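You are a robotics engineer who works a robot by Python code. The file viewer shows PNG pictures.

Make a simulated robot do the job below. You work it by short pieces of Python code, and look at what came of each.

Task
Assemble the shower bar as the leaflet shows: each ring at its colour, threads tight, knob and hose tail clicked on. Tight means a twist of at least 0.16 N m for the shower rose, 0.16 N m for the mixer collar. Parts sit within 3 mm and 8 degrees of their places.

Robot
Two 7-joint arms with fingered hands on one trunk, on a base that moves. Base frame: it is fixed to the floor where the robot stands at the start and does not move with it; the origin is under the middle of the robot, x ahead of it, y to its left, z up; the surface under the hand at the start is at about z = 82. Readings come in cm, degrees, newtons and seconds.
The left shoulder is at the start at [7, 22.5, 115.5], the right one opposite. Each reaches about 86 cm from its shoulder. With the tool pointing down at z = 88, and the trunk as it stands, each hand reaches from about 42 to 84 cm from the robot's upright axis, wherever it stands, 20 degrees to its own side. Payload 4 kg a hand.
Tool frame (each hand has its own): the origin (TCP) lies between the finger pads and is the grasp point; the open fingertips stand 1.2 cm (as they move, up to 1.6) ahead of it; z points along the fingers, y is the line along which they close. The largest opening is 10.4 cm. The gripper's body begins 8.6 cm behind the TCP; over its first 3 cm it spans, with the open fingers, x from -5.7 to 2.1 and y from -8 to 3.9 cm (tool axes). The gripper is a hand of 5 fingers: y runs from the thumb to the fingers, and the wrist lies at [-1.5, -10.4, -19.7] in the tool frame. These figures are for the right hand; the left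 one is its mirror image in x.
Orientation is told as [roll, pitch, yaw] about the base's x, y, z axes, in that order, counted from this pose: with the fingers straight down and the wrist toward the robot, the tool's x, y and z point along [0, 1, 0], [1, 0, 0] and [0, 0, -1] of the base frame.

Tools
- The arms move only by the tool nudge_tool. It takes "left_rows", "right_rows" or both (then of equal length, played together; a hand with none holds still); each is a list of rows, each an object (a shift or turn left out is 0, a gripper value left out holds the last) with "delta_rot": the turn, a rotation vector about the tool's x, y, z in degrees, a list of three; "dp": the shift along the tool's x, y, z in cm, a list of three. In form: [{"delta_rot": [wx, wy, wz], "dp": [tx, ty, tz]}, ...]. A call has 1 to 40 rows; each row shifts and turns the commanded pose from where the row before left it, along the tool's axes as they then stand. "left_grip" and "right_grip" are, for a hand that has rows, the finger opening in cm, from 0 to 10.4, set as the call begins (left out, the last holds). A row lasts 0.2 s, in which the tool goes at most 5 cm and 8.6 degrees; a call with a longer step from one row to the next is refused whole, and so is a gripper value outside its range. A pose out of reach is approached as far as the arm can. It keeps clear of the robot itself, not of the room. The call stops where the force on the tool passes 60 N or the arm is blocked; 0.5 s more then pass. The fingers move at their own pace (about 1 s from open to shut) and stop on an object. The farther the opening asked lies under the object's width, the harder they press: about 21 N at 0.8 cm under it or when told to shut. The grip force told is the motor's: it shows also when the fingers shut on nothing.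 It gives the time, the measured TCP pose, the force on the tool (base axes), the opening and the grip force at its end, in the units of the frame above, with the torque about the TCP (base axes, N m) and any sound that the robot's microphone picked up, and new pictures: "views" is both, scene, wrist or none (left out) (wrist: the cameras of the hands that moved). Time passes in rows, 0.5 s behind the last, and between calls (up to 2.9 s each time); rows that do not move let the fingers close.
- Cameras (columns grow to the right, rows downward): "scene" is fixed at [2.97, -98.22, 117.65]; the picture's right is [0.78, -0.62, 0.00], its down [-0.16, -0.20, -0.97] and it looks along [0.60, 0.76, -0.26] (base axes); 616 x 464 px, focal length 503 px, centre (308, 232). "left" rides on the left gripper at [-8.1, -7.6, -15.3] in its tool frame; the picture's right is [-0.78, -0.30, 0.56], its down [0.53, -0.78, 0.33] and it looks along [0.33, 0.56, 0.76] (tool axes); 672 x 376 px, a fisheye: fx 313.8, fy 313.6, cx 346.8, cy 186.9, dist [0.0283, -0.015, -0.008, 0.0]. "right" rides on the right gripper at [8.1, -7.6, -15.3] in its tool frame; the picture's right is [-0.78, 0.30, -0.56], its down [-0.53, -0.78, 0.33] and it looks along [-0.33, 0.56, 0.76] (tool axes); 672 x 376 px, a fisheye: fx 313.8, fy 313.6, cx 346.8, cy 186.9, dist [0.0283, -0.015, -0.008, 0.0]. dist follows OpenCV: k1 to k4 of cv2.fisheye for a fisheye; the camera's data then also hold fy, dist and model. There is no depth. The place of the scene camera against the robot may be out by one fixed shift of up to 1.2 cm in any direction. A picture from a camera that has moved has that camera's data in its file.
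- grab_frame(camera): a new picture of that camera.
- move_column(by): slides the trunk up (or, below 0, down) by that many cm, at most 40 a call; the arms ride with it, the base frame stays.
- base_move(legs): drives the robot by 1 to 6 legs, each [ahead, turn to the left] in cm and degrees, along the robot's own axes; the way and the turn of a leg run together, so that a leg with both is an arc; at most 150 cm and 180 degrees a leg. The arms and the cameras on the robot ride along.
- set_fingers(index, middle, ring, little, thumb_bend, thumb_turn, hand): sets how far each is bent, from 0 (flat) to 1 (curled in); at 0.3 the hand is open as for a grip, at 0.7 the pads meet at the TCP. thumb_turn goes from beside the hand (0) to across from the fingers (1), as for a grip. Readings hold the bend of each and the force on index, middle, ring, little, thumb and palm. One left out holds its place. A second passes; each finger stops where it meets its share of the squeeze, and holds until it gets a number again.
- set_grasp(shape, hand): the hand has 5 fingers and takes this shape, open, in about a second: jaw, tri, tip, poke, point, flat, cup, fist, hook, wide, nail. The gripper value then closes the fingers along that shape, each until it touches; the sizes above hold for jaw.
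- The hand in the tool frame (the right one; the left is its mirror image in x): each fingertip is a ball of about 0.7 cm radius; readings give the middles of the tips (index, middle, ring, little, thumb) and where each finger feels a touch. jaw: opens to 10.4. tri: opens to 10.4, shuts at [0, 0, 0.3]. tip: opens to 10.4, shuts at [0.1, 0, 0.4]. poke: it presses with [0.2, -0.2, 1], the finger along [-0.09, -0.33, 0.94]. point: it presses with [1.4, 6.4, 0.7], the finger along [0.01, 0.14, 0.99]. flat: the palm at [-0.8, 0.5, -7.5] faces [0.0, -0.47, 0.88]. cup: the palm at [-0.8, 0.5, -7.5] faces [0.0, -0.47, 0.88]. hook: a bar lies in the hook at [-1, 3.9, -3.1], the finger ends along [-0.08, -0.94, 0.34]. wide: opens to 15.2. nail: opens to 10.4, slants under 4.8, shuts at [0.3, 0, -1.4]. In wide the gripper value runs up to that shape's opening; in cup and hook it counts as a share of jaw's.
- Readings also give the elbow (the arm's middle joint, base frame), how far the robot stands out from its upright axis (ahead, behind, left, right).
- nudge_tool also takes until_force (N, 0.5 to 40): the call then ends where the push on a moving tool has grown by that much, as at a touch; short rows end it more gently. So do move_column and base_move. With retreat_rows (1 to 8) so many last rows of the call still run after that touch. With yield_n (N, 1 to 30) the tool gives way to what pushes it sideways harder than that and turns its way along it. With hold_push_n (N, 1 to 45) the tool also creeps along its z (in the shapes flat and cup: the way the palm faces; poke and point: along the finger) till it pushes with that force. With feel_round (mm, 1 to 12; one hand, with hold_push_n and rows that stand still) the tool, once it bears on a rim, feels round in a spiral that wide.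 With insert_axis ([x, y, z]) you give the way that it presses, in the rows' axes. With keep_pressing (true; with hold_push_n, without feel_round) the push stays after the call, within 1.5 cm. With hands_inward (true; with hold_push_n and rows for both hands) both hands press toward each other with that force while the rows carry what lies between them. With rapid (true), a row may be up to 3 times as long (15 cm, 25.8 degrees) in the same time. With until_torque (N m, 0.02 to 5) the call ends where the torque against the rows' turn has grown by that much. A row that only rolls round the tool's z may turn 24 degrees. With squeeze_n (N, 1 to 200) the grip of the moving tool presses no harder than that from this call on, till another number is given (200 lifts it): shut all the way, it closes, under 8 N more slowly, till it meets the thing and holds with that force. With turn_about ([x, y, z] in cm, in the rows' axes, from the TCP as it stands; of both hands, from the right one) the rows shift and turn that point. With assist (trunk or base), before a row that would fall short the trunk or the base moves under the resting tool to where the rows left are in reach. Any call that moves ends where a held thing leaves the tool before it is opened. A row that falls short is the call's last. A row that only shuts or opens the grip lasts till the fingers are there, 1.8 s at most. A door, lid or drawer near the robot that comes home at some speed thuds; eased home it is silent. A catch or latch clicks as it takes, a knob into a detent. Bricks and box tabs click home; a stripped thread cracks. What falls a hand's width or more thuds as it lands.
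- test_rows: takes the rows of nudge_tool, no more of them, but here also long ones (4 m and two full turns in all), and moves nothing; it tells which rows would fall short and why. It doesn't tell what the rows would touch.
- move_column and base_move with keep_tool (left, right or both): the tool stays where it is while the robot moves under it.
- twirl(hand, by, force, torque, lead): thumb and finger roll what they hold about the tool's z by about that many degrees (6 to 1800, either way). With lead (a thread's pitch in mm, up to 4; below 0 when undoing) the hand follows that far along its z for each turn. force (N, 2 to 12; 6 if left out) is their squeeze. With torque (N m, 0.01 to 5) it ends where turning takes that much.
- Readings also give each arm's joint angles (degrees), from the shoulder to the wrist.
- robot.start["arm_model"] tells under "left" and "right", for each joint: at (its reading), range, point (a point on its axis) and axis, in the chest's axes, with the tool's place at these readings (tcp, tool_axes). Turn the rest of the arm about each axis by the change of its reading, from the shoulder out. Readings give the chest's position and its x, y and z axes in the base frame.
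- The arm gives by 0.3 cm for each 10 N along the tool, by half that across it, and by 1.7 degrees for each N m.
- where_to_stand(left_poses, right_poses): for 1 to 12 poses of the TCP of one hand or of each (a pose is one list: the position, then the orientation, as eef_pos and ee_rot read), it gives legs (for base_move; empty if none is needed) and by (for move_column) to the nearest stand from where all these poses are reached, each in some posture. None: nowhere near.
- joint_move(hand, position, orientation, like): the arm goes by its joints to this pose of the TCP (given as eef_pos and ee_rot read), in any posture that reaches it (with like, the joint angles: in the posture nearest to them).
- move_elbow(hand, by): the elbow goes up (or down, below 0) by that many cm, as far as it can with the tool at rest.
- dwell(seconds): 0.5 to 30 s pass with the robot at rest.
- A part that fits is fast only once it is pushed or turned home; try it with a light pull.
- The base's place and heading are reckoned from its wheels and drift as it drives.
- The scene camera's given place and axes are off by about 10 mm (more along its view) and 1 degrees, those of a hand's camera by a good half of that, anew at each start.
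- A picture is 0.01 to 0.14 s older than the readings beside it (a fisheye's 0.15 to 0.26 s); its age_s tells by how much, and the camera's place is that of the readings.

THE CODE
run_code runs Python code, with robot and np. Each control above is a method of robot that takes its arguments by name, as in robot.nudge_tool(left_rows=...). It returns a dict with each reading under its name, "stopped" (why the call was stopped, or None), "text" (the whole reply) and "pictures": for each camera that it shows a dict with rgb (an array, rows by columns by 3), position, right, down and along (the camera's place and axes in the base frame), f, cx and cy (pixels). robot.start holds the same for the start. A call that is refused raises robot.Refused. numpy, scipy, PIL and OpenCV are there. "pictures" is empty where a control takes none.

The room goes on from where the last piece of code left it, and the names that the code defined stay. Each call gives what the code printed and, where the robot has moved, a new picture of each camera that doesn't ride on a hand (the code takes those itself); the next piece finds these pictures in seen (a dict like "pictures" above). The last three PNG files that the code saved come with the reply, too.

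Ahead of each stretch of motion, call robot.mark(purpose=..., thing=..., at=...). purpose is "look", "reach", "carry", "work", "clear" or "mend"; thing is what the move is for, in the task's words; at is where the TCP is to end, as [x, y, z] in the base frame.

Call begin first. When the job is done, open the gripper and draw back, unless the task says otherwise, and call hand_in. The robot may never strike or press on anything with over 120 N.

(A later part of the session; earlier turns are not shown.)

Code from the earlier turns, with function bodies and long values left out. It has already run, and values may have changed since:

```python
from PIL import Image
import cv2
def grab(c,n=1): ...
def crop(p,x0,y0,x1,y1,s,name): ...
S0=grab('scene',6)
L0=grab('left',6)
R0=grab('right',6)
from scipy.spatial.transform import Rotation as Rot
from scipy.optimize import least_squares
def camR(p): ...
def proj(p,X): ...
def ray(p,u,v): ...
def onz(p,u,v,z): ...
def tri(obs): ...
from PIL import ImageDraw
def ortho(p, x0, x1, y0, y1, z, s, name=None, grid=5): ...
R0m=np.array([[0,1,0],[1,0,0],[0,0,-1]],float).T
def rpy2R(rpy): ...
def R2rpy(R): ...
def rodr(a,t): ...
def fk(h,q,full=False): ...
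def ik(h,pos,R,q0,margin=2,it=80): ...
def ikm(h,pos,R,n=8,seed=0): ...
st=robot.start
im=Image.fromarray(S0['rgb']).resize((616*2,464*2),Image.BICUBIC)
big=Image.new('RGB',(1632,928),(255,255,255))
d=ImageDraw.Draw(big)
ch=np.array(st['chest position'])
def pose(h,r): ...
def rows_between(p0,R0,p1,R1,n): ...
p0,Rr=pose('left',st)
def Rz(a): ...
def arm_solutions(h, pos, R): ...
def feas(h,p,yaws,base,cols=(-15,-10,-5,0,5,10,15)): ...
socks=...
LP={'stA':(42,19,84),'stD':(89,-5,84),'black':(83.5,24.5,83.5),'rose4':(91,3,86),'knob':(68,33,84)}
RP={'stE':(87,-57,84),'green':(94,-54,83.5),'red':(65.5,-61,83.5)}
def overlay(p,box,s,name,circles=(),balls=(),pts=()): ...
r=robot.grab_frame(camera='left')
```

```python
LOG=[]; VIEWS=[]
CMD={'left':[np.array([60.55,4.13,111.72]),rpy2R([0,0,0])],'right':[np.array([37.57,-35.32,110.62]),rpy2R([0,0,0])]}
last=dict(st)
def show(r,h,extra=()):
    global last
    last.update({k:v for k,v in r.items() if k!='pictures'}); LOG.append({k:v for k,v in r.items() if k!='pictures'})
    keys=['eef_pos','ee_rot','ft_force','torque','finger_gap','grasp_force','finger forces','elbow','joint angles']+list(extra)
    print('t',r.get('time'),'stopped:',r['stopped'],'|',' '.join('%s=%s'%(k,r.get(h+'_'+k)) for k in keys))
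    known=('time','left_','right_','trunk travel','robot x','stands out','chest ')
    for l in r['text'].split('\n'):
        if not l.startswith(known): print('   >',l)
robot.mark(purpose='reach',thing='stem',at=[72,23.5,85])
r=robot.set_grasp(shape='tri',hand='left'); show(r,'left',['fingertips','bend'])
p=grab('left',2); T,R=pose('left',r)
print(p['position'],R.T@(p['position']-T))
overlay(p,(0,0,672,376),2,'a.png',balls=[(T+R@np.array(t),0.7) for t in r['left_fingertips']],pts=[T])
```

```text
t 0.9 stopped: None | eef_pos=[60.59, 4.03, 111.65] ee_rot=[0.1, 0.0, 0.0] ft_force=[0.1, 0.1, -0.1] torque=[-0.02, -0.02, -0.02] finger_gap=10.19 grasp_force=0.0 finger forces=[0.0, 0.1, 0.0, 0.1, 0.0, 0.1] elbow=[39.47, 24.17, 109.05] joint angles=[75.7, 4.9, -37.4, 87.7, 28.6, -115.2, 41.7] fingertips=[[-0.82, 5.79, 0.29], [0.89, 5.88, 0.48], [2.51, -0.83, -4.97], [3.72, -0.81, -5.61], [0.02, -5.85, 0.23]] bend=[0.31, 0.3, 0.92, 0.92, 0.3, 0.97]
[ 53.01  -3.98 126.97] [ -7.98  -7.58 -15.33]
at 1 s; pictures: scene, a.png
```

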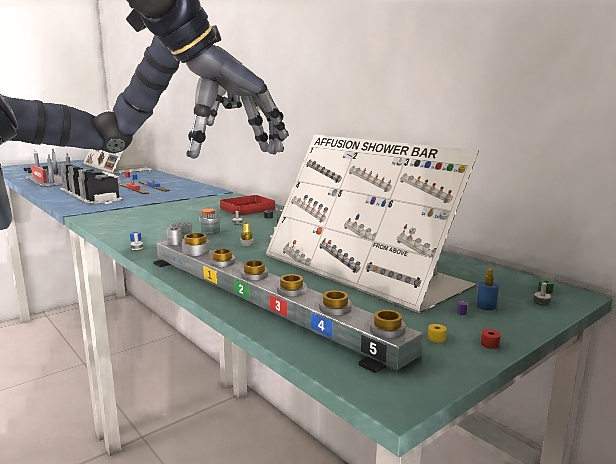

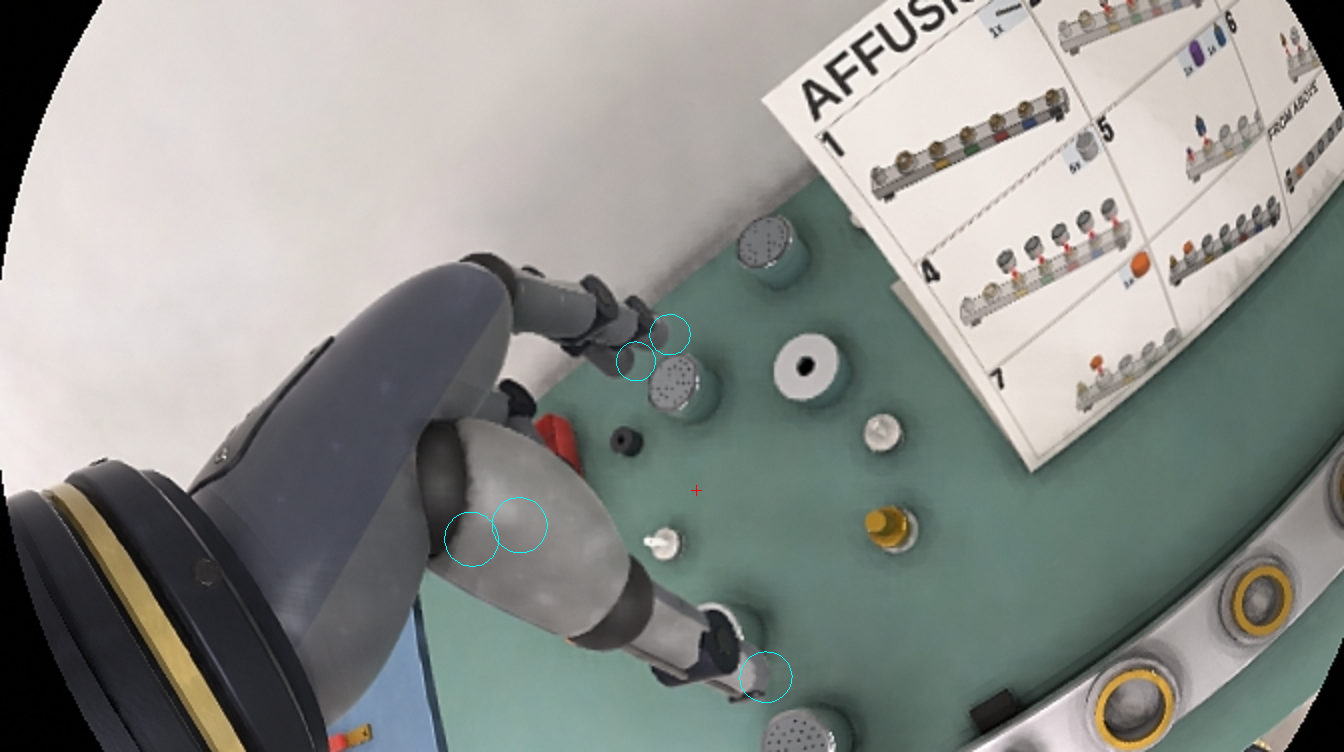

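```python
def make_path(p0,R0,wps,v=4.0,w=7.5,blend=3.0,ease=True):
    # wps: list of (pos, R). corner-blended path, eased at both ends; returns poses per row
    Ps=[np.array(p0,float)]+[np.array(a,float) for a,b in wps]; Rs=[R0]+[b for a,b in wps]
    rv=[np.zeros(3)]
    yaw0=R2rpy(R0)
    E=[R2rpy(R) for R in Rs]; E=np.array(E); E[:,2]=np.degrees(np.unwrap(np.radians(E[:,2])))
    Q=np.hstack([np.array(Ps)/v,E/w])   # unit: rows
    seg=np.maximum(np.linalg.norm(np.diff(Q[:,:3],axis=0),axis=1),np.linalg.norm(np.diff(Q[:,3:],axis=0),axis=1))+1e-6
    s=np.r_[0,np.cumsum(seg)]; N=600; ss=np.linspace(0,s[-1],N)
    D=np.stack([np.interp(ss,s,Q[:,i]) for i in range(6)],1)
    if len(wps)>1 and blend>0:
        k=int(min(blend/v,0.45*seg.min())/(ss[1]-ss[0]))
        if k>0:
            pad=np.vstack([2*D[0]-D[k:0:-1],D,2*D[-1]-D[-2:-k-2:-1]])
            D=np.stack([np.convolve(pad[:,i],np.ones(2*k+1)/(2*k+1),'valid') for i in range(6)],1)
    L=s[-1]
    if ease and L>1.5:
        n=int(np.ceil(L+1.0)); wts=np.ones(n); wts[0]=0.55; wts[-1]=0.45
    else:
        n=max(1,int(np.ceil(L))); wts=np.ones(n)
    u=np.cumsum(wts)/wts.sum()*L
    out=np.stack([np.interp(u,ss,D[:,i]) for i in range(6)],1)
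    return [(o[:3]*v,rpy2R(o[3:]*w)) for o in out]
def to_rows(p0,R0,poses):
    rows=[]
    for p,R in poses:
        rows.append({'dp':[float(x) for x in R0.T@(p-p0)],'delta_rot':[float(x) for x in np.degrees(Rot.from_matrix(R0.T@R).as_rotvec())]}); p0,R0=p,R
    return rows
def simq(h,poses,q=None,chest=None,head=None):
    q=np.array(last[h+'_joint angles'] if q is None else q,float)
    ch=np.array(last['chest position'] if chest is None else chest); Rb=Rz(last['robot x, y, heading'][2] if head is None else head)
    out=[]
    for p,R in poses:
        q,e=ik(h,Rb.T@(p-ch),Rb.T@R,q,margin=0); T,Rt,pts,axs=fk(h,q,True)
        out.append((q,e,ch+Rb@pts[3],ch+Rb@pts[5]))
    return out
def W(x,y,z,yaw,roll=0,pitch=0): return (np.array([x,y,z],float),rpy2R([roll,pitch,yaw]))
def plan(h,wps,verbose=True,**k):
    poses=make_path(*CMD[h],wps,**k); rows=to_rows(*CMD[h],poses)
    if verbose:
        s=simq(h,poses)
        print('rows',len(rows),'maxerr %.2f'%max(x[1] for x in s),'min elbow z %.1f'%min(x[2][2] for x in s),'end q',s[-1][0].round(0),'elbow',s[-1][2].round(0))
        print(robot.test_rows(**{h+'_rows':rows})['text'].split('\n')[0])
    return poses,rows
def go(h,wps,grip=None,v=4.0,w=7.5,blend=3.0,ease=True,still=0,quiet=False,**kw):
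    poses,rows=plan(h,wps,False,v=v,w=w,blend=blend,ease=ease)
    t=robot.test_rows(**{h+'_rows':rows})['text']
    if 'every row is in reach' not in t and not kw.get('assist'): raise RuntimeError(t)
    rows=rows+[{'dp':[0,0,0]}]*still
    a={h+'_rows':rows}
    if grip is not None: a[h+'_grip']=grip
    r=robot.nudge_tool(**a,**kw); show(r,h)
    CMD[h]=[poses[-1][0].copy(),poses[-1][1].copy()]
    if r['stopped']: print('!!! stopped; CMD may be off')
    return r
_=plan('left',[W(68,19,100,-25),W(72,23.5,92,-35)])
```

```text
rows 9 maxerr 0.01 min elbow z 102.4 end q [ 62.  23. -29.  57.  54. -76. -24.] elbow [ 35.  35. 103.]
every row is in reach
at 1 s; pictures: scene
```

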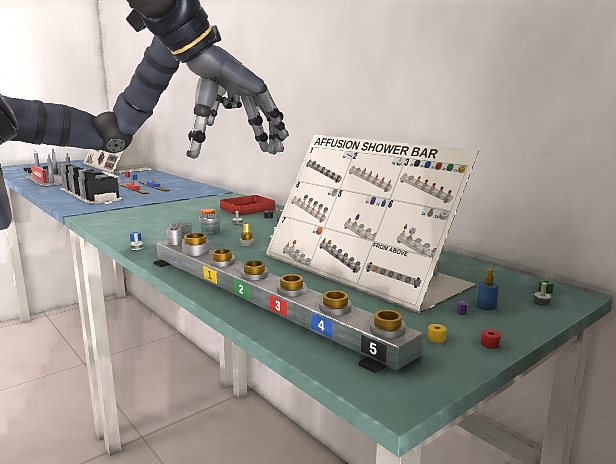

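```python
def snap(h,n=3,tag=''):
    p=grab(h,n); p['hand']=h; p['tag']=tag; p['read']=pose(h,last); p['cmd']=[CMD[h][0].copy(),CMD[h][1].copy()]; p['tips']=last[h+'_fingertips']; p['base']=list(last['robot x, y, heading']); VIEWS.append(p); return p
for p,h in [(L0,'left'),(R0,'right')]:
    p['hand']=h;p['tag']='start';p['read']=pose(h,st);p['cmd']=[x.copy() for x in CMD[h]];p['tips']=st[h+'_fingertips'];p['base']=list(st['robot x, y, heading']);VIEWS.append(p)
robot.mark(purpose='reach',thing='stem',at=[72,23.5,85])
r=go('left',[W(68,19,100,-25),W(72,23.5,92,-35)],grip=3.0)
L1=snap('left',4,'hoverB'); T,R=L1['read']; print(r['left_fingertips'],r['chest position'],r['robot x, y, heading'])
print(R.T@(L1['position']-T), CMD['left'][1].T@(L1['position']-CMD['left'][0]))
overlay(L1,(0,0,672,376),2.2,'a.png',balls=[(T+R@np.array(t),0.7) for t in r['left_fingertips']],pts=[T])
ortho(L1,35,100,-45,45,82,14,'b.png')
```

```text
t 3.2 stopped: None | eef_pos=[71.89, 23.4, 92.15] ee_rot=[-0.1, -0.1, -34.9] ft_force=[0.3, 0.6, -0.4] torque=[-0.01, 0.03, -0.02] finger_gap=2.88 grasp_force=0.2 finger forces=[0.0, 0.0, 0.1, 0.1, 0.0, 0.0] elbow=[34.67, 35.5, 103.37] joint angles=[63.1, 25.6, -34.2, 58.5, 58.2, -74.2, -22.0]
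   > left joints allow a turn about the tool's z of: [30.0, -120.0]
[[-0.9, 2.16, 0.35], [0.87, 2.14, 0.38], [2.47, -0.72, -5.56], [3.65, -0.8, -6.21], [-0.07, -2.31, 0.26]] [0.04, 0.07, 115.41] [-0.03, 0.11, 0.1]
[ -8.17  -7.44 -15.18] [ -8.3   -7.48 -15.33]
at 3 s; pictures: scene, a.png, b.png
```

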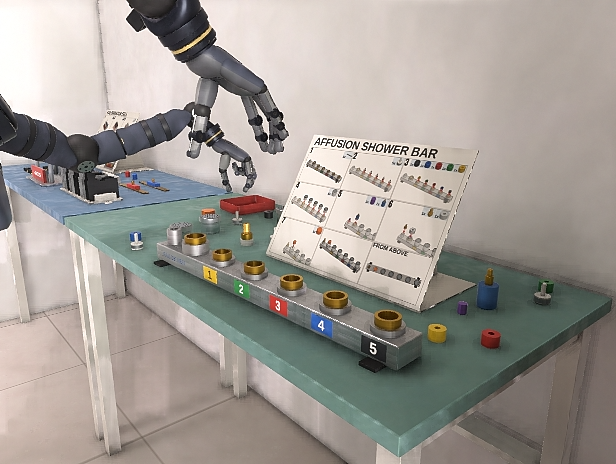

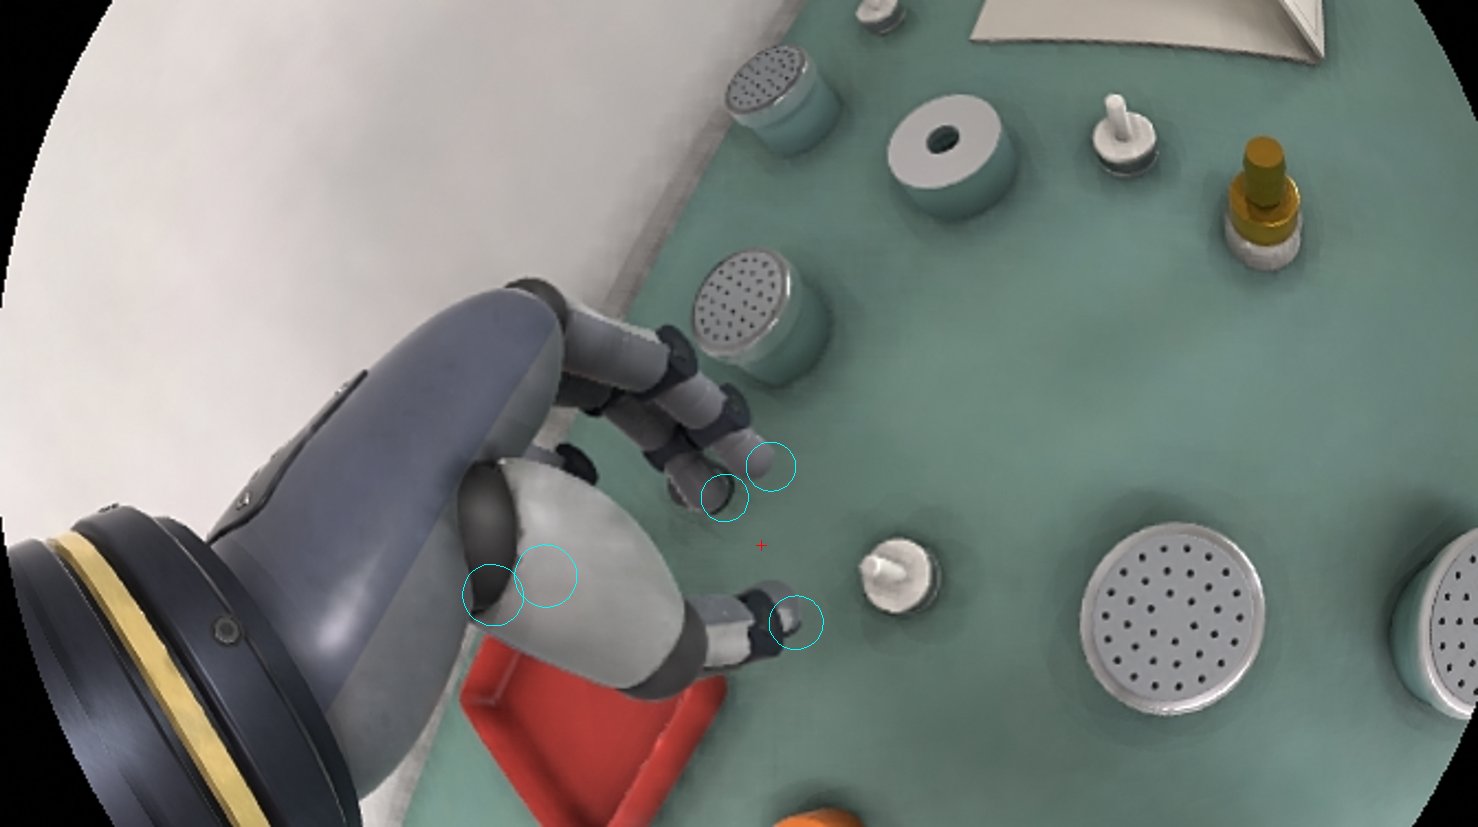

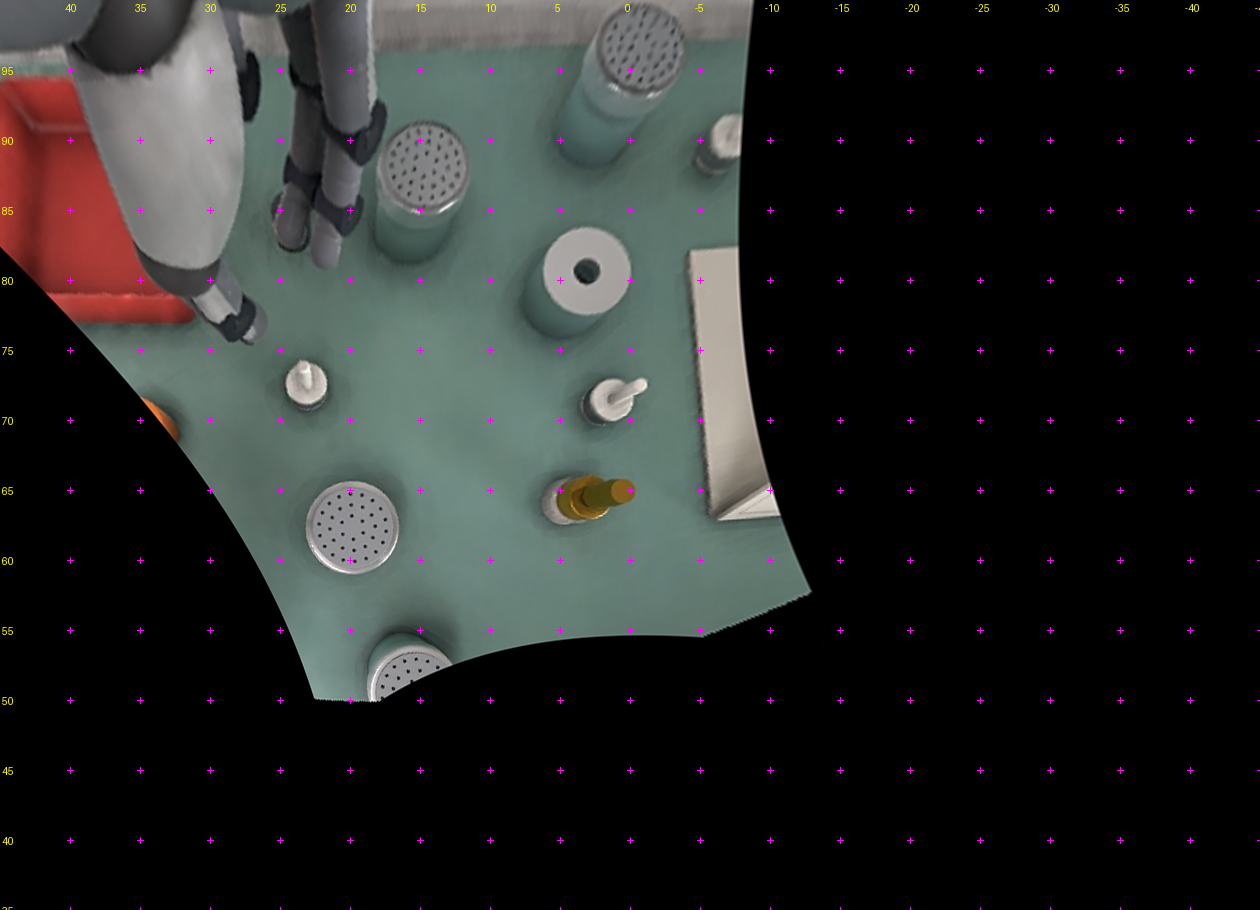

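```python
from scipy.ndimage import map_coordinates, gaussian_filter1d
def sample(p,uv):
    if '_f' not in p: p['_f']=p['rgb'].astype(np.float32)
    sh=uv.shape[:-1]; u=uv.reshape(-1,2)
    return np.stack([map_coordinates(p['_f'][...,c],[u[:,1],u[:,0]],order=1,mode='constant',cval=np.nan) for c in range(3)],-1).reshape(*sh,3)
def rays(p,uv):
    a=(uv[:,0]-p['cx'])/p['f']; b=(uv[:,1]-p['cy'])/p.get('fy',p['f'])
    if p.get('model')=='fisheye':
        td=np.hypot(a,b)+1e-12; th=td.copy(); k=p['dist']
        for i in range(12): th=td/(1+k[0]*th**2+k[1]*th**4+k[2]*th**6)
        d=np.stack([np.sin(th)*a/td,np.sin(th)*b/td,np.cos(th)],1)
    else:
        d=np.stack([a,b,np.ones_like(a)],1); d/=np.linalg.norm(d,axis=1)[:,None]
    return d@camR(p).T
def cres(p,uv,c,r):
    # signed distance (px approx) of pixels from the horizontal circle
    d=rays(p,uv); t=(c[2]-p['position'][2])/d[:,2]; X=p['position']+d*t[:,None]
    e=X[:,:2]-np.asarray(c)[:2]; n=np.linalg.norm(e,axis=1); nn=np.c_[e/n[:,None],0*n]
    tt=np.c_[-nn[:,1],nn[:,0],0*n]; m=np.cross(tt,d); m/=np.linalg.norm(m,axis=1)[:,None]
    return (n-r)*np.abs((m*nn).sum(1))/t*p['f']
def edges(p,c,r,win=3.0,arc=None,col=None,N=60,minstr=4):
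    t=np.radians(np.linspace(0,360,N,endpoint=False) if arc is None else np.concatenate([np.linspace(a,b,max(3,int(N*(b-a)/360))) for a,b in np.reshape(arc,(-1,2))]))
    f=lambda t,r:proj(p,np.array(c)+r*np.stack([np.cos(t),np.sin(t),0*t],1))
    uv=f(t,r); tg=f(t+.01,r)-f(t-.01,r); n=np.c_[tg[:,1],-tg[:,0]]; n/=np.linalg.norm(n,axis=1)[:,None]
    n*=np.sign(((f(t,r*1.05)-uv)*n).sum(1))[:,None]
    s=np.arange(-win-1.5,win+1.51,0.2); I=sample(p,uv[:,None]+s[None,:,None]*n[:,None])
    G=gaussian_filter1d(I,3,axis=1,order=1,mode='nearest')/0.2
    g=np.linalg.norm(G,axis=2)/1.73 if col is None else -(G@np.array(col,float))/np.linalg.norm(col)   # col: inside minus outside
    g=np.nan_to_num(g); out=[]
    for i in range(len(t)):
        pk=[j for j in range(1,len(s)-1) if abs(s[j])<=win and g[i,j]>=g[i,j-1] and g[i,j]>g[i,j+1] and g[i,j]>minstr]
        if not pk: continue
        j=max(pk,key=lambda j:g[i,j]*np.exp(-(s[j]/win)**2*0.7)); a,b,cc=g[i,j-1:j+2]
        out.append(uv[i]+n[i]*(s[j]+0.2*0.5*(a-cc)/(a-2*b+cc)))
    return np.array(out)
def fitc(p,c,r,wins=(5,3,2),arc=None,col=None,free='r',minstr=4):
    c=np.array(c,float)
    for w in wins:
        uv=edges(p,c,r,w,arc,col,minstr=minstr)
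        if free=='r': F=lambda x:cres(p,uv,[x[0],x[1],c[2]],x[2]); x0=[c[0],c[1],r]
        elif free=='z': F=lambda x:cres(p,uv,x,r); x0=list(c)
        else: F=lambda x:cres(p,uv,[x[0],x[1],c[2]],r); x0=list(c[:2])
        s=least_squares(F,x0,loss='cauchy',f_scale=0.4)
        c[:2]=s.x[:2]
        if free=='r': r=s.x[2]
        if free=='z': c[2]=s.x[2]
    e=F(s.x); k=np.abs(e)<0.8
    return dict(c=c,r=r,uv=uv[k],n=int(k.sum()),N=len(e),rms=float(np.sqrt(np.mean(e[k]**2))))
def tile(p,f,s=8,half=None):
    uv=proj(p,f['c']); rr=int(np.abs(f['uv']-uv).max()+10) if half is None else half
    x0,y0=int(uv[0])-rr,int(uv[1])-rr; s=360/(2*rr)
    M=np.float32([[s,0,(-x0+.5)*s-.5],[0,s,(-y0+.5)*s-.5]])
    im=Image.fromarray(cv2.warpAffine(p['rgb'],M,(360,360),flags=cv2.INTER_CUBIC)); d=ImageDraw.Draw(im)
    g=lambda uv:[((u-x0+.5)*s-.5,(v-y0+.5)*s-.5) for u,v in uv]
    t=np.linspace(0,2*np.pi,49); d.line(g(proj(p,f['c']+f['r']*np.stack([np.cos(t),np.sin(t),0*t],1))),fill=(255,0,255))
    for u,v in g(f['uv']): d.ellipse([u-1.2,v-1.2,u+1.2,v+1.2],fill=(0,255,0))
    return im
def sheet(tiles,name='a.png',cols=4):
    n=len(tiles); cols=min(cols,n); w,h=tiles[0].size; im=Image.new('RGB',(w*cols,h*((n+cols-1)//cols)))
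    for i,t in enumerate(tiles): im.paste(t,(w*(i%cols),h*(i//cols)))
    im.save(name)
def pf(n,f): print(n,f['c'],'r %.3f'%f['r'],'%d/%d'%(f['n'],f['N']),'rms %.2f'%f['rms'])
# first guesses by triangulation
g={'collar':[(L0,403,183),(L1,428.5,63)],'rose4':[(L0,382,121),(L1,348.5,36)],'rose3':[(L0,336.5,191),(L1,335.5,135)],'discB':[(L0,332.5,271.5),(L1,408,261.5)],'discC':[(L0,441,216),(L1,510.5,62)],'tail':[(L0,437.5,260.5),(L1,574.5,69)],'leafBL':[(L0,516,236),(L1,601,29)],'pinB':[(L0,324,270.5),(L1,396,258)]}
for k,v in g.items(): print(k,*tri(v))
```

```text
collar [78.12  5.22 84.99] [array([-0.48, -0.57]), array([1.12, 0.35])]
rose4 [90.02  3.11 86.32] [array([-0.  , -0.06]), array([0.05, 0.04])]
rose3 [82.85 15.78 86.78] [array([-0.28, -0.23]), array([0.63, 0.11])]
discB [71.45 22.92 84.07] [array([-0.32, -0.49]), array([1.11, 0.49])]
discC [70.64  2.56 83.53] [array([-0.51, -0.89]), array([1.47, 0.62])]
tail [63.91  5.03 87.49] [array([-0.49, -1.25]), array([2.07, 1.05])]
leafBL [62.62 -5.46 82.2 ] [array([-0.55, -1.42]), array([1.77, 0.91])]
pinB [71.33 22.93 86.49] [array([-0.44, -0.6 ]), array([1.51, 0.62])]
at 3 s; pictures: none, as the robot has not moved
```

```python
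OBS=[]  # (view, id, uv)
spec={'collar':(85,2.65,[(L0,403,183),(L1,428.5,63)],[1,0.6,0.8]),'chole':(85,0.8,[(L0,403,183),(L1,428.5,63)],[-1,-1,-1]),
'rose4':(86.6,2.25,[(L0,382,121),(L1,348.5,36)],None),'rose3':(86.6,2.25,[(L0,336.5,191),(L1,335.5,135)],None),
'discB':(83.6,1.35,[(L0,332.5,271.5),(L1,408,261.5)],[1,1,1]),'discC':(83.6,1.35,[(L0,441,216),(L1,510.5,62)],[1,1,1]),'tail':(87.5,0.7,[(L0,437.5,260.5),(L1,574.5,69)],[1,0.8,0])}
tiles=[];FT={}
for k,(z,r_,ob,col) in spec.items():
    for p,u,v in ob:
        f=fitc(p,onz(p,u,v,z),r_,wins=(2.5,2,1.5),col=col); pf(k,f); FT[k,p['tag']]=f; tiles.append(tile(p,f))
sheet(tiles)
crop(L1,290,170,440,310,8,'b.png')
```

```text
collar [78.13  5.27 85.  ] r 2.792 60/60 rms 0.19
collar [78.31  5.19 85.  ] r 2.747 60/60 rms 0.13
chole [78.1   5.26 85.  ] r 0.776 60/60 rms 0.22
chole [78.3   5.19 85.  ] r 0.808 60/60 rms 0.14
rose4 [90.05  3.14 86.6 ] r 2.335 52/59 rms 0.32
rose4 [89.85  3.42 86.6 ] r 2.356 46/59 rms 0.43
rose3 [83.12 15.95 86.6 ] r 2.337 51/59 rms 0.30
rose3 [83.27 15.75 86.6 ] r 2.341 58/58 rms 0.23
discB [71.59 23.27 83.6 ] r 1.389 54/56 rms 0.23
discB [71.87 22.98 83.6 ] r 1.376 56/58 rms 0.20
discC [70.53  2.58 83.6 ] r 1.381 60/60 rms 0.22
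discC [70.8   2.48 83.6 ] r 1.381 50/55 rms 0.24
tail [63.76  5.07 87.5 ] r 0.695 60/60 rms 0.21
tail [64.08  5.05 87.5 ] r 0.591 48/48 rms 0.23
at 3 s; pictures: a.png, b.png
```

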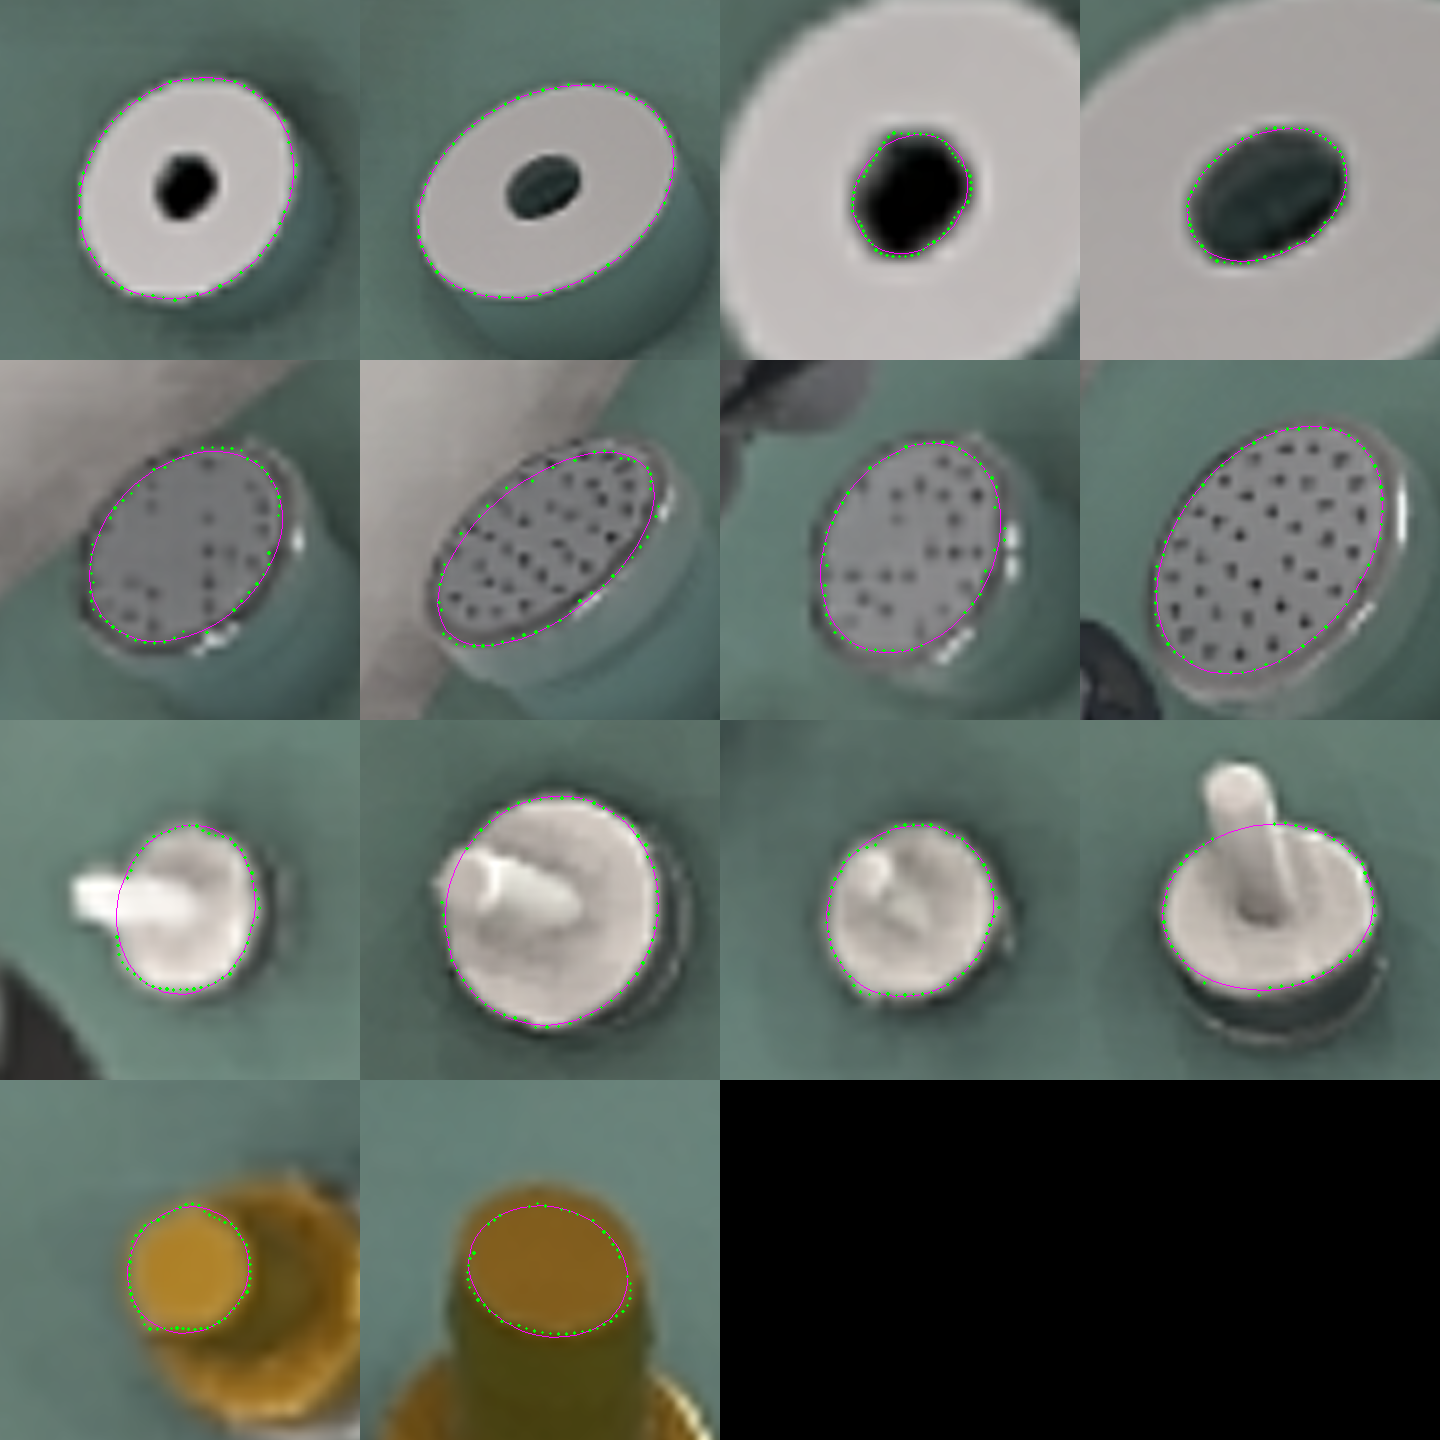

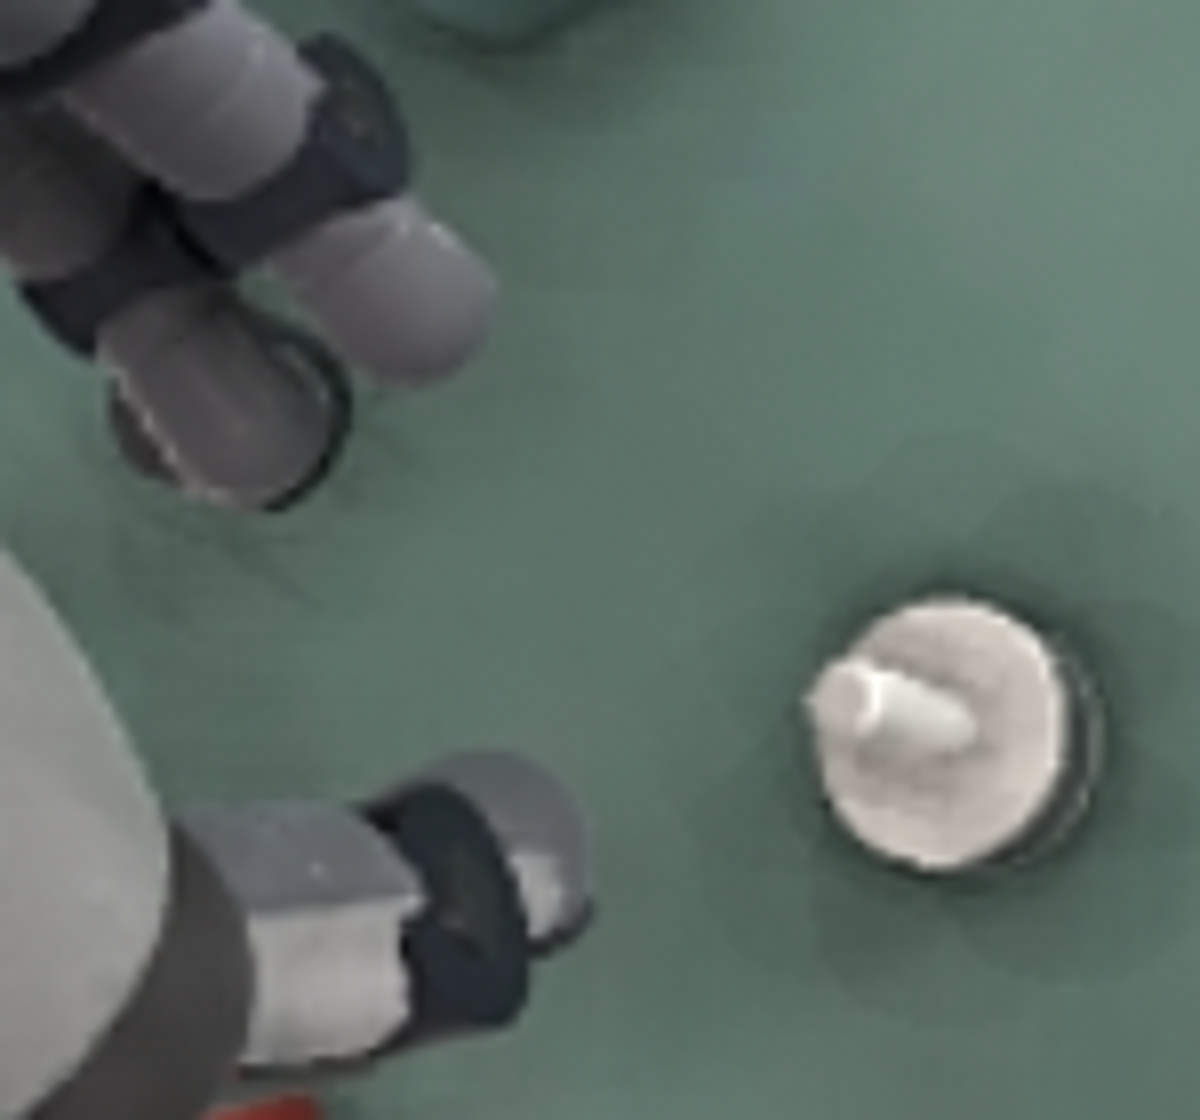

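```python
NOM={'left':(np.array([-8.1,-7.6,-15.3]),R0m.T@camR(L0)),'right':(np.array([8.1,-7.6,-15.3]),R0m.T@camR(R0))}
for h in NOM:
    U,_,Vt=np.linalg.svd(NOM[h][1]); NOM[h]=(NOM[h][0],U@Vt); print(h,'\n',np.round(NOM[h][1],4).tolist())
def toolpose(p):
    t,Rm=NOM[p['hand']]; U,_,Vt=np.linalg.svd(camR(p)); R=U@Vt@Rm.T; T=p['position']-R@t
    return T,R
for p in VIEWS:
    T,R=toolpose(p); print(p['hand'],p['tag'],'cam',T,R2rpy(R),'read',p['read'][0],R2rpy(p['read'][1]),'cmd',p['cmd'][0])
print(fk('left',last['left_joint angles'])[0]+last['chest position'],R2rpy(fk('left',last['left_joint angles'])[1]))
def balledges(p,u,v,rad,arc,win=2):
    c=np.array([u,v],float)
    for w in (win,1.5):
        t=np.radians(np.linspace(arc[0],arc[1],25)); n=np.c_[np.cos(t),np.sin(t)]; s=np.arange(-w-1.5,w+1.51,.2)
        I=sample(p,c+(rad+s)[None,:,None]*n[:,None]); g=np.linalg.norm(gaussian_filter1d(I,3,axis=1,order=1,mode='nearest'),axis=2)
        g[:,np.abs(s)>w]=0; uv=c+(rad+s[g.argmax(1)])[:,None]*n
        c=least_squares(lambda x:np.linalg.norm(uv-x,axis=1)-rad,c,loss='cauchy',f_scale=.4).x
    return c,uv
BALL=[]; tiles=[]
for p,i,u,v,arc in [(L1,0,340.75,207,(-50,130)),(L1,4,351.4,275.5,(-130,10)),(L0,0,320.75,166.5,(-30,110)),(L0,1,305,179.5,(-10,120)),(L0,2,284.75,188.25,(-20,130)),(L0,4,370.75,335,(-60,20)),
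                    (R0,0,363.5,170.5,(90,210)),(R0,1,381.5,184,(60,190)),(R0,2,402.5,194,(50,200)),(R0,4,313.5,341,(150,240))]:
    tip=np.array(p['tips'][i]); rad=0.7/np.linalg.norm(tip-NOM[p['hand']][0])*314*1.01
    c,uv=balledges(p,u,v,rad,arc); BALL.append((p,tip,uv)); print(p['hand'],p['tag'],i,c,rad)
    x0,y0=int(c[0])-20,int(c[1])-20; im=Image.fromarray(p['rgb'][y0:y0+40,x0:x0+40]).resize((320,320),Image.BICUBIC); d=ImageDraw.Draw(im)
    a,b=(c-[x0,y0]+.5)*8; d.ellipse([a-rad*8,b-rad*8,a+rad*8,b+rad*8],outline=(255,0,255))
    for a,b in (uv-[x0,y0]+.5)*8: d.ellipse([a-1,b-1,a+1,b+1],fill=(0,255,0))
    tiles.append(im)
sheet(tiles,cols=5)
```

```text
left 
 [[-0.7763, 0.5343, 0.3346], [-0.2963, -0.7777, 0.5544], [0.5564, 0.3312, 0.762]]
right 
 [[-0.7764, -0.5353, -0.3328], [0.2977, -0.7767, 0.555], [-0.5556, 0.3319, 0.7624]]
left start cam [ 60.62   4.12 111.67] [0. 0. 0.] read [ 60.6    4.03 111.65] [0.1 0.  0. ] cmd [ 60.55   4.13 111.72]
right start cam [ 37.57 -35.25 110.63] [0. 0. 0.] read [ 37.54 -35.37 110.62] [0. 0. 0.] cmd [ 37.57 -35.32 110.62]
left hoverB cam [72.01 23.28 92.05] [  0.07  -0.08 -34.94] read [71.89 23.4  92.15] [ -0.1  -0.1 -34.9] cmd [72.  23.5 92. ]
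[71.89 23.47 92.15] [  0.08  -0.16 -34.95]
left hoverB 0 [339.94 207.11] 11.212304774635939
left hoverB 4 [350.26 275.27] 12.136682256607694
left start 0 [320.88 166.79] 10.150290873996001
left start 1 [305.46 179.52] 9.784599139504326
left start 2 [285.73 188.81] 9.567924769745838
left start 4 [371.75 334.86] 12.605024850248396
right start 0 [364.77 168.47] 10.110961986818182
right start 1 [382.09 183.2 ] 9.774187173718426
right start 2 [401.85 192.93] 9.593656537458507
right start 4 [313.57 340.56] 12.630386188578123
at 3 s; pictures: a.png
```

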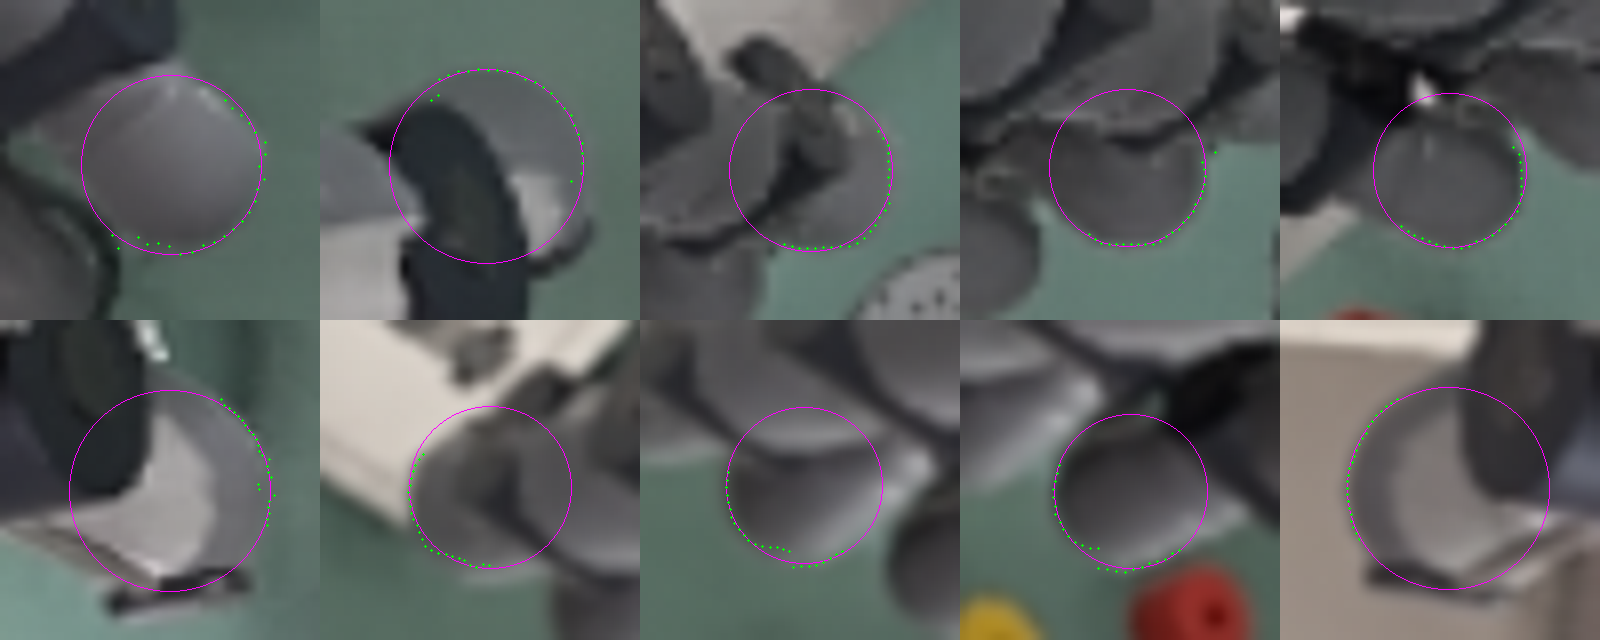

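```python
Mx=np.diag([-1.,1,1]); Rl=(NOM['left'][1]+Mx@NOM['right'][1]@Mx)/2; U,_,Vt=np.linalg.svd(Rl); Rl=U@Vt
NOM['left']=(NOM['left'][0],Rl); NOM['right']=(NOM['right'][0],Mx@Rl@Mx)
CAL={'left':np.zeros(6),'right':np.zeros(6),'scene':np.zeros(6)}
def meanpose(p):
    T,R=toolpose(p); T2,R2=p['read']
    return (T+T2)/2, R@Rot.from_rotvec(0.4*Rot.from_matrix(R.T@R2).as_rotvec()).as_matrix()
def rv(x): return Rot.from_rotvec(np.radians(x)).as_matrix()
def camat(p,T,R,cal=None):
    h=p['hand']; cal=CAL[h] if cal is None else cal; t,Rm=NOM[h]
    if '_f' not in p: p['_f']=p['rgb'].astype(np.float32)
    q=dict(p); Rc=R@rv(cal[3:])@Rm; q['position']=T+R@(t+cal[:3]); q['right'],q['down'],q['along']=Rc.T; q['T']=T;q['R']=R
    return q
def cam(p,cal=None,dv=None):
    if p.get('hand') is None:
        cal=CAL['scene'] if cal is None else cal
        if '_f' not in p: p['_f']=p['rgb'].astype(np.float32)
        q=dict(p); q['position']=p['position']+cal[:3]; q['right'],q['down'],q['along']=(rv(cal[3:])@camR(p)).T; return q
    if 'mp' not in p: p['mp']=meanpose(p)
    T,R=p['mp']; dv=p.get('dv',np.zeros(6)) if dv is None else dv
    return camat(p,T+dv[:3],rv(dv[3:])@R,cal)
CIRC={}; CLS={}; COBS=[]; POBS=[]; PTS={}
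def addc(p,name,cls,f,wt=1.0):
    CIRC.setdefault(name,[np.array(f['c'][:2]),cls]); CLS.setdefault(cls,np.array([f['c'][2],f['r']]))
    uv=f['uv']; uv=uv[np.linspace(0,len(uv)-1,min(len(uv),20)).astype(int)]
    COBS.append((p,name,uv,wt))
for (k,tag),f in FT.items():
    if k=='tail' or (k=='rose4' and tag=='hoverB'): continue
    addc({'start':L0,'hoverB':L1}[tag],{'chole':'collar_h'}.get(k,k),{'discB':'disc','discC':'disc','rose3':'rose','rose4':'rose'}.get(k,k),f)
def bundle(verbose=True):
    views=[]; 
    for o in COBS+POBS:
        if o[0].get('hand') and not any(o[0] is v for v in views): views.append(o[0])
    cn=list(CIRC); kn=list(CLS); pn=list(PTS)
    x0=np.concatenate([CAL['left'],CAL['right'],CAL['scene']]+[v.get('dv',np.zeros(6)) for v in views]+[CIRC[n][0] for n in cn]+[CLS[k] for k in kn]+[PTS[n] for n in pn])
    iv=18; ic=iv+6*len(views); ik_=ic+2*len(cn); ip=ik_+2*len(kn)
    def F(x,parts=False):
        cal={'left':x[:6],'right':x[6:12],'scene':x[12:18]}
        C={id(v):cam(v,cal[v['hand']],x[iv+6*i:iv+6*i+6]) for i,v in enumerate(views)}
        gc=lambda p:C[id(p)] if id(p) in C else C.setdefault(id(p),cam(p,cal['scene']))
        res=[x[:6]/[.4,.4,.4,.5,.5,.5],x[6:12]/[.4,.4,.4,.5,.5,.5],x[12:18]/[1,1,1,1,1,1],(x[iv:ic].reshape(-1,6)/[.06,.06,.06,.06,.06,.06]).ravel()]
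        for p,n,uv,wt in COBS:
            i=cn.index(n); k=kn.index(CIRC[n][1]); z,r_=x[ik_+2*k:ik_+2*k+2]
            res.append(cres(gc(p),uv,[x[ic+2*i],x[ic+2*i+1],z],r_)*wt/0.6)
        for p,n,uv,sg in POBS:
            i=pn.index(n); res.append((proj(gc(p),x[ip+3*i:ip+3*i+3])-uv)/sg)
        for p,tip,uv in BALL:
            q=camat(p,np.zeros(3),np.eye(3),cal[p['hand']]); d=rays(q,uv); e=tip-q['position']
            res.append((np.linalg.norm(np.cross(d,e),axis=1)-0.7)/0.15)
        return res if parts else np.concatenate(res)
    s=least_squares(F,x0,loss='soft_l1',f_scale=2,x_scale=0.1,max_nfev=25); x=s.x
    CAL['left'],CAL['right'],CAL['scene']=x[:6],x[6:12],x[12:18]
    for i,v in enumerate(views): v['dv']=x[iv+6*i:iv+6*i+6]
    for i,n in enumerate(cn): CIRC[n][0]=x[ic+2*i:ic+2*i+2]
    for i,k in enumerate(kn): CLS[k]=x[ik_+2*i:ik_+2*i+2]
    for i,n in enumerate(pn): PTS[n]=x[ip+3*i:ip+3*i+3]
    sd=np.sqrt(np.diag(np.linalg.pinv(s.jac.T@s.jac)))
    if verbose:
        for i,h in enumerate(CAL): print(h,CAL[h],'+-',sd[6*i:6*i+6])
        print('dv',[(v['tag'],np.abs(v['dv']).max().round(2)) for v in views])
        print({n:CIRC[n][0].round(2).tolist() for n in cn}); print({k:(CLS[k].round(2).tolist(),sd[ik_+2*i].round(2)) for i,k in enumerate(kn)}); print({n:PTS[n].round(2).tolist() for n in pn})
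        R_=F(x,True)[4:]; print('rms px',[round(float(np.sqrt(np.mean(a**2))*0.6),2) for a in R_[:len(COBS)]],'pts',[round(float(np.abs(a).max()),1) for a in R_[len(COBS):len(COBS)+len(POBS)]],'balls',[round(float(a.mean()*.15),2) for a in R_[len(COBS)+len(POBS):]])
print(tri([(cam(L0),566.5,353),(cam(R0),84,96)]),tri([(cam(L0),630,300),(cam(R0),139,132)]))
tiles=[]
Y=[1,0.6,-1]
for p,n,u,v,z,r_ in [(L0,'mix',566.5,353,89.5,2.3),(L0,'S1',630,300,88.5,1.95),(R0,'mix',84,96,89.5,2.3),(R0,'S1',139,132,88.5,1.95),(R0,'S2',204.5,167,88.5,1.95),(R0,'S3',271,200.5,88.5,1.95),(R0,'S4',330,230,88.5,1.95)]:
    f=fitc(cam(p),onz(cam(p),u,v,z),r_,wins=(3,2,1.5),col=[1,0.7,-0.6]); pf(n,f); FT[n,p['hand']]=f; tiles.append(tile(cam(p),f))
sheet(tiles)
```

```text
(array([45.73, -4.38, 87.91]), [array([-0.3 ,  0.84]), array([ 0.67, -0.05])]) (array([ 46.77, -13.98,  86.8 ]), [array([-0.16,  0.56]), array([ 0.47, -0.08])])
mix [45.91 -4.4  89.5 ] r 2.214 55/59 rms 0.22
S1 [ 47.   -13.76  88.5 ] r 1.895 60/60 rms 0.12
mix [45.22 -4.91 89.5 ] r 2.264 59/59 rms 0.19
S1 [ 46.21 -14.37  88.5 ] r 1.910 60/60 rms 0.20
S2 [ 47.31 -24.21  88.5 ] r 1.907 58/59 rms 0.25
S3 [ 48.45 -34.01  88.5 ] r 1.918 55/58 rms 0.21
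S4 [ 49.55 -43.77  88.5 ] r 1.950 59/60 rms 0.27
at 3 s; pictures: a.png
```

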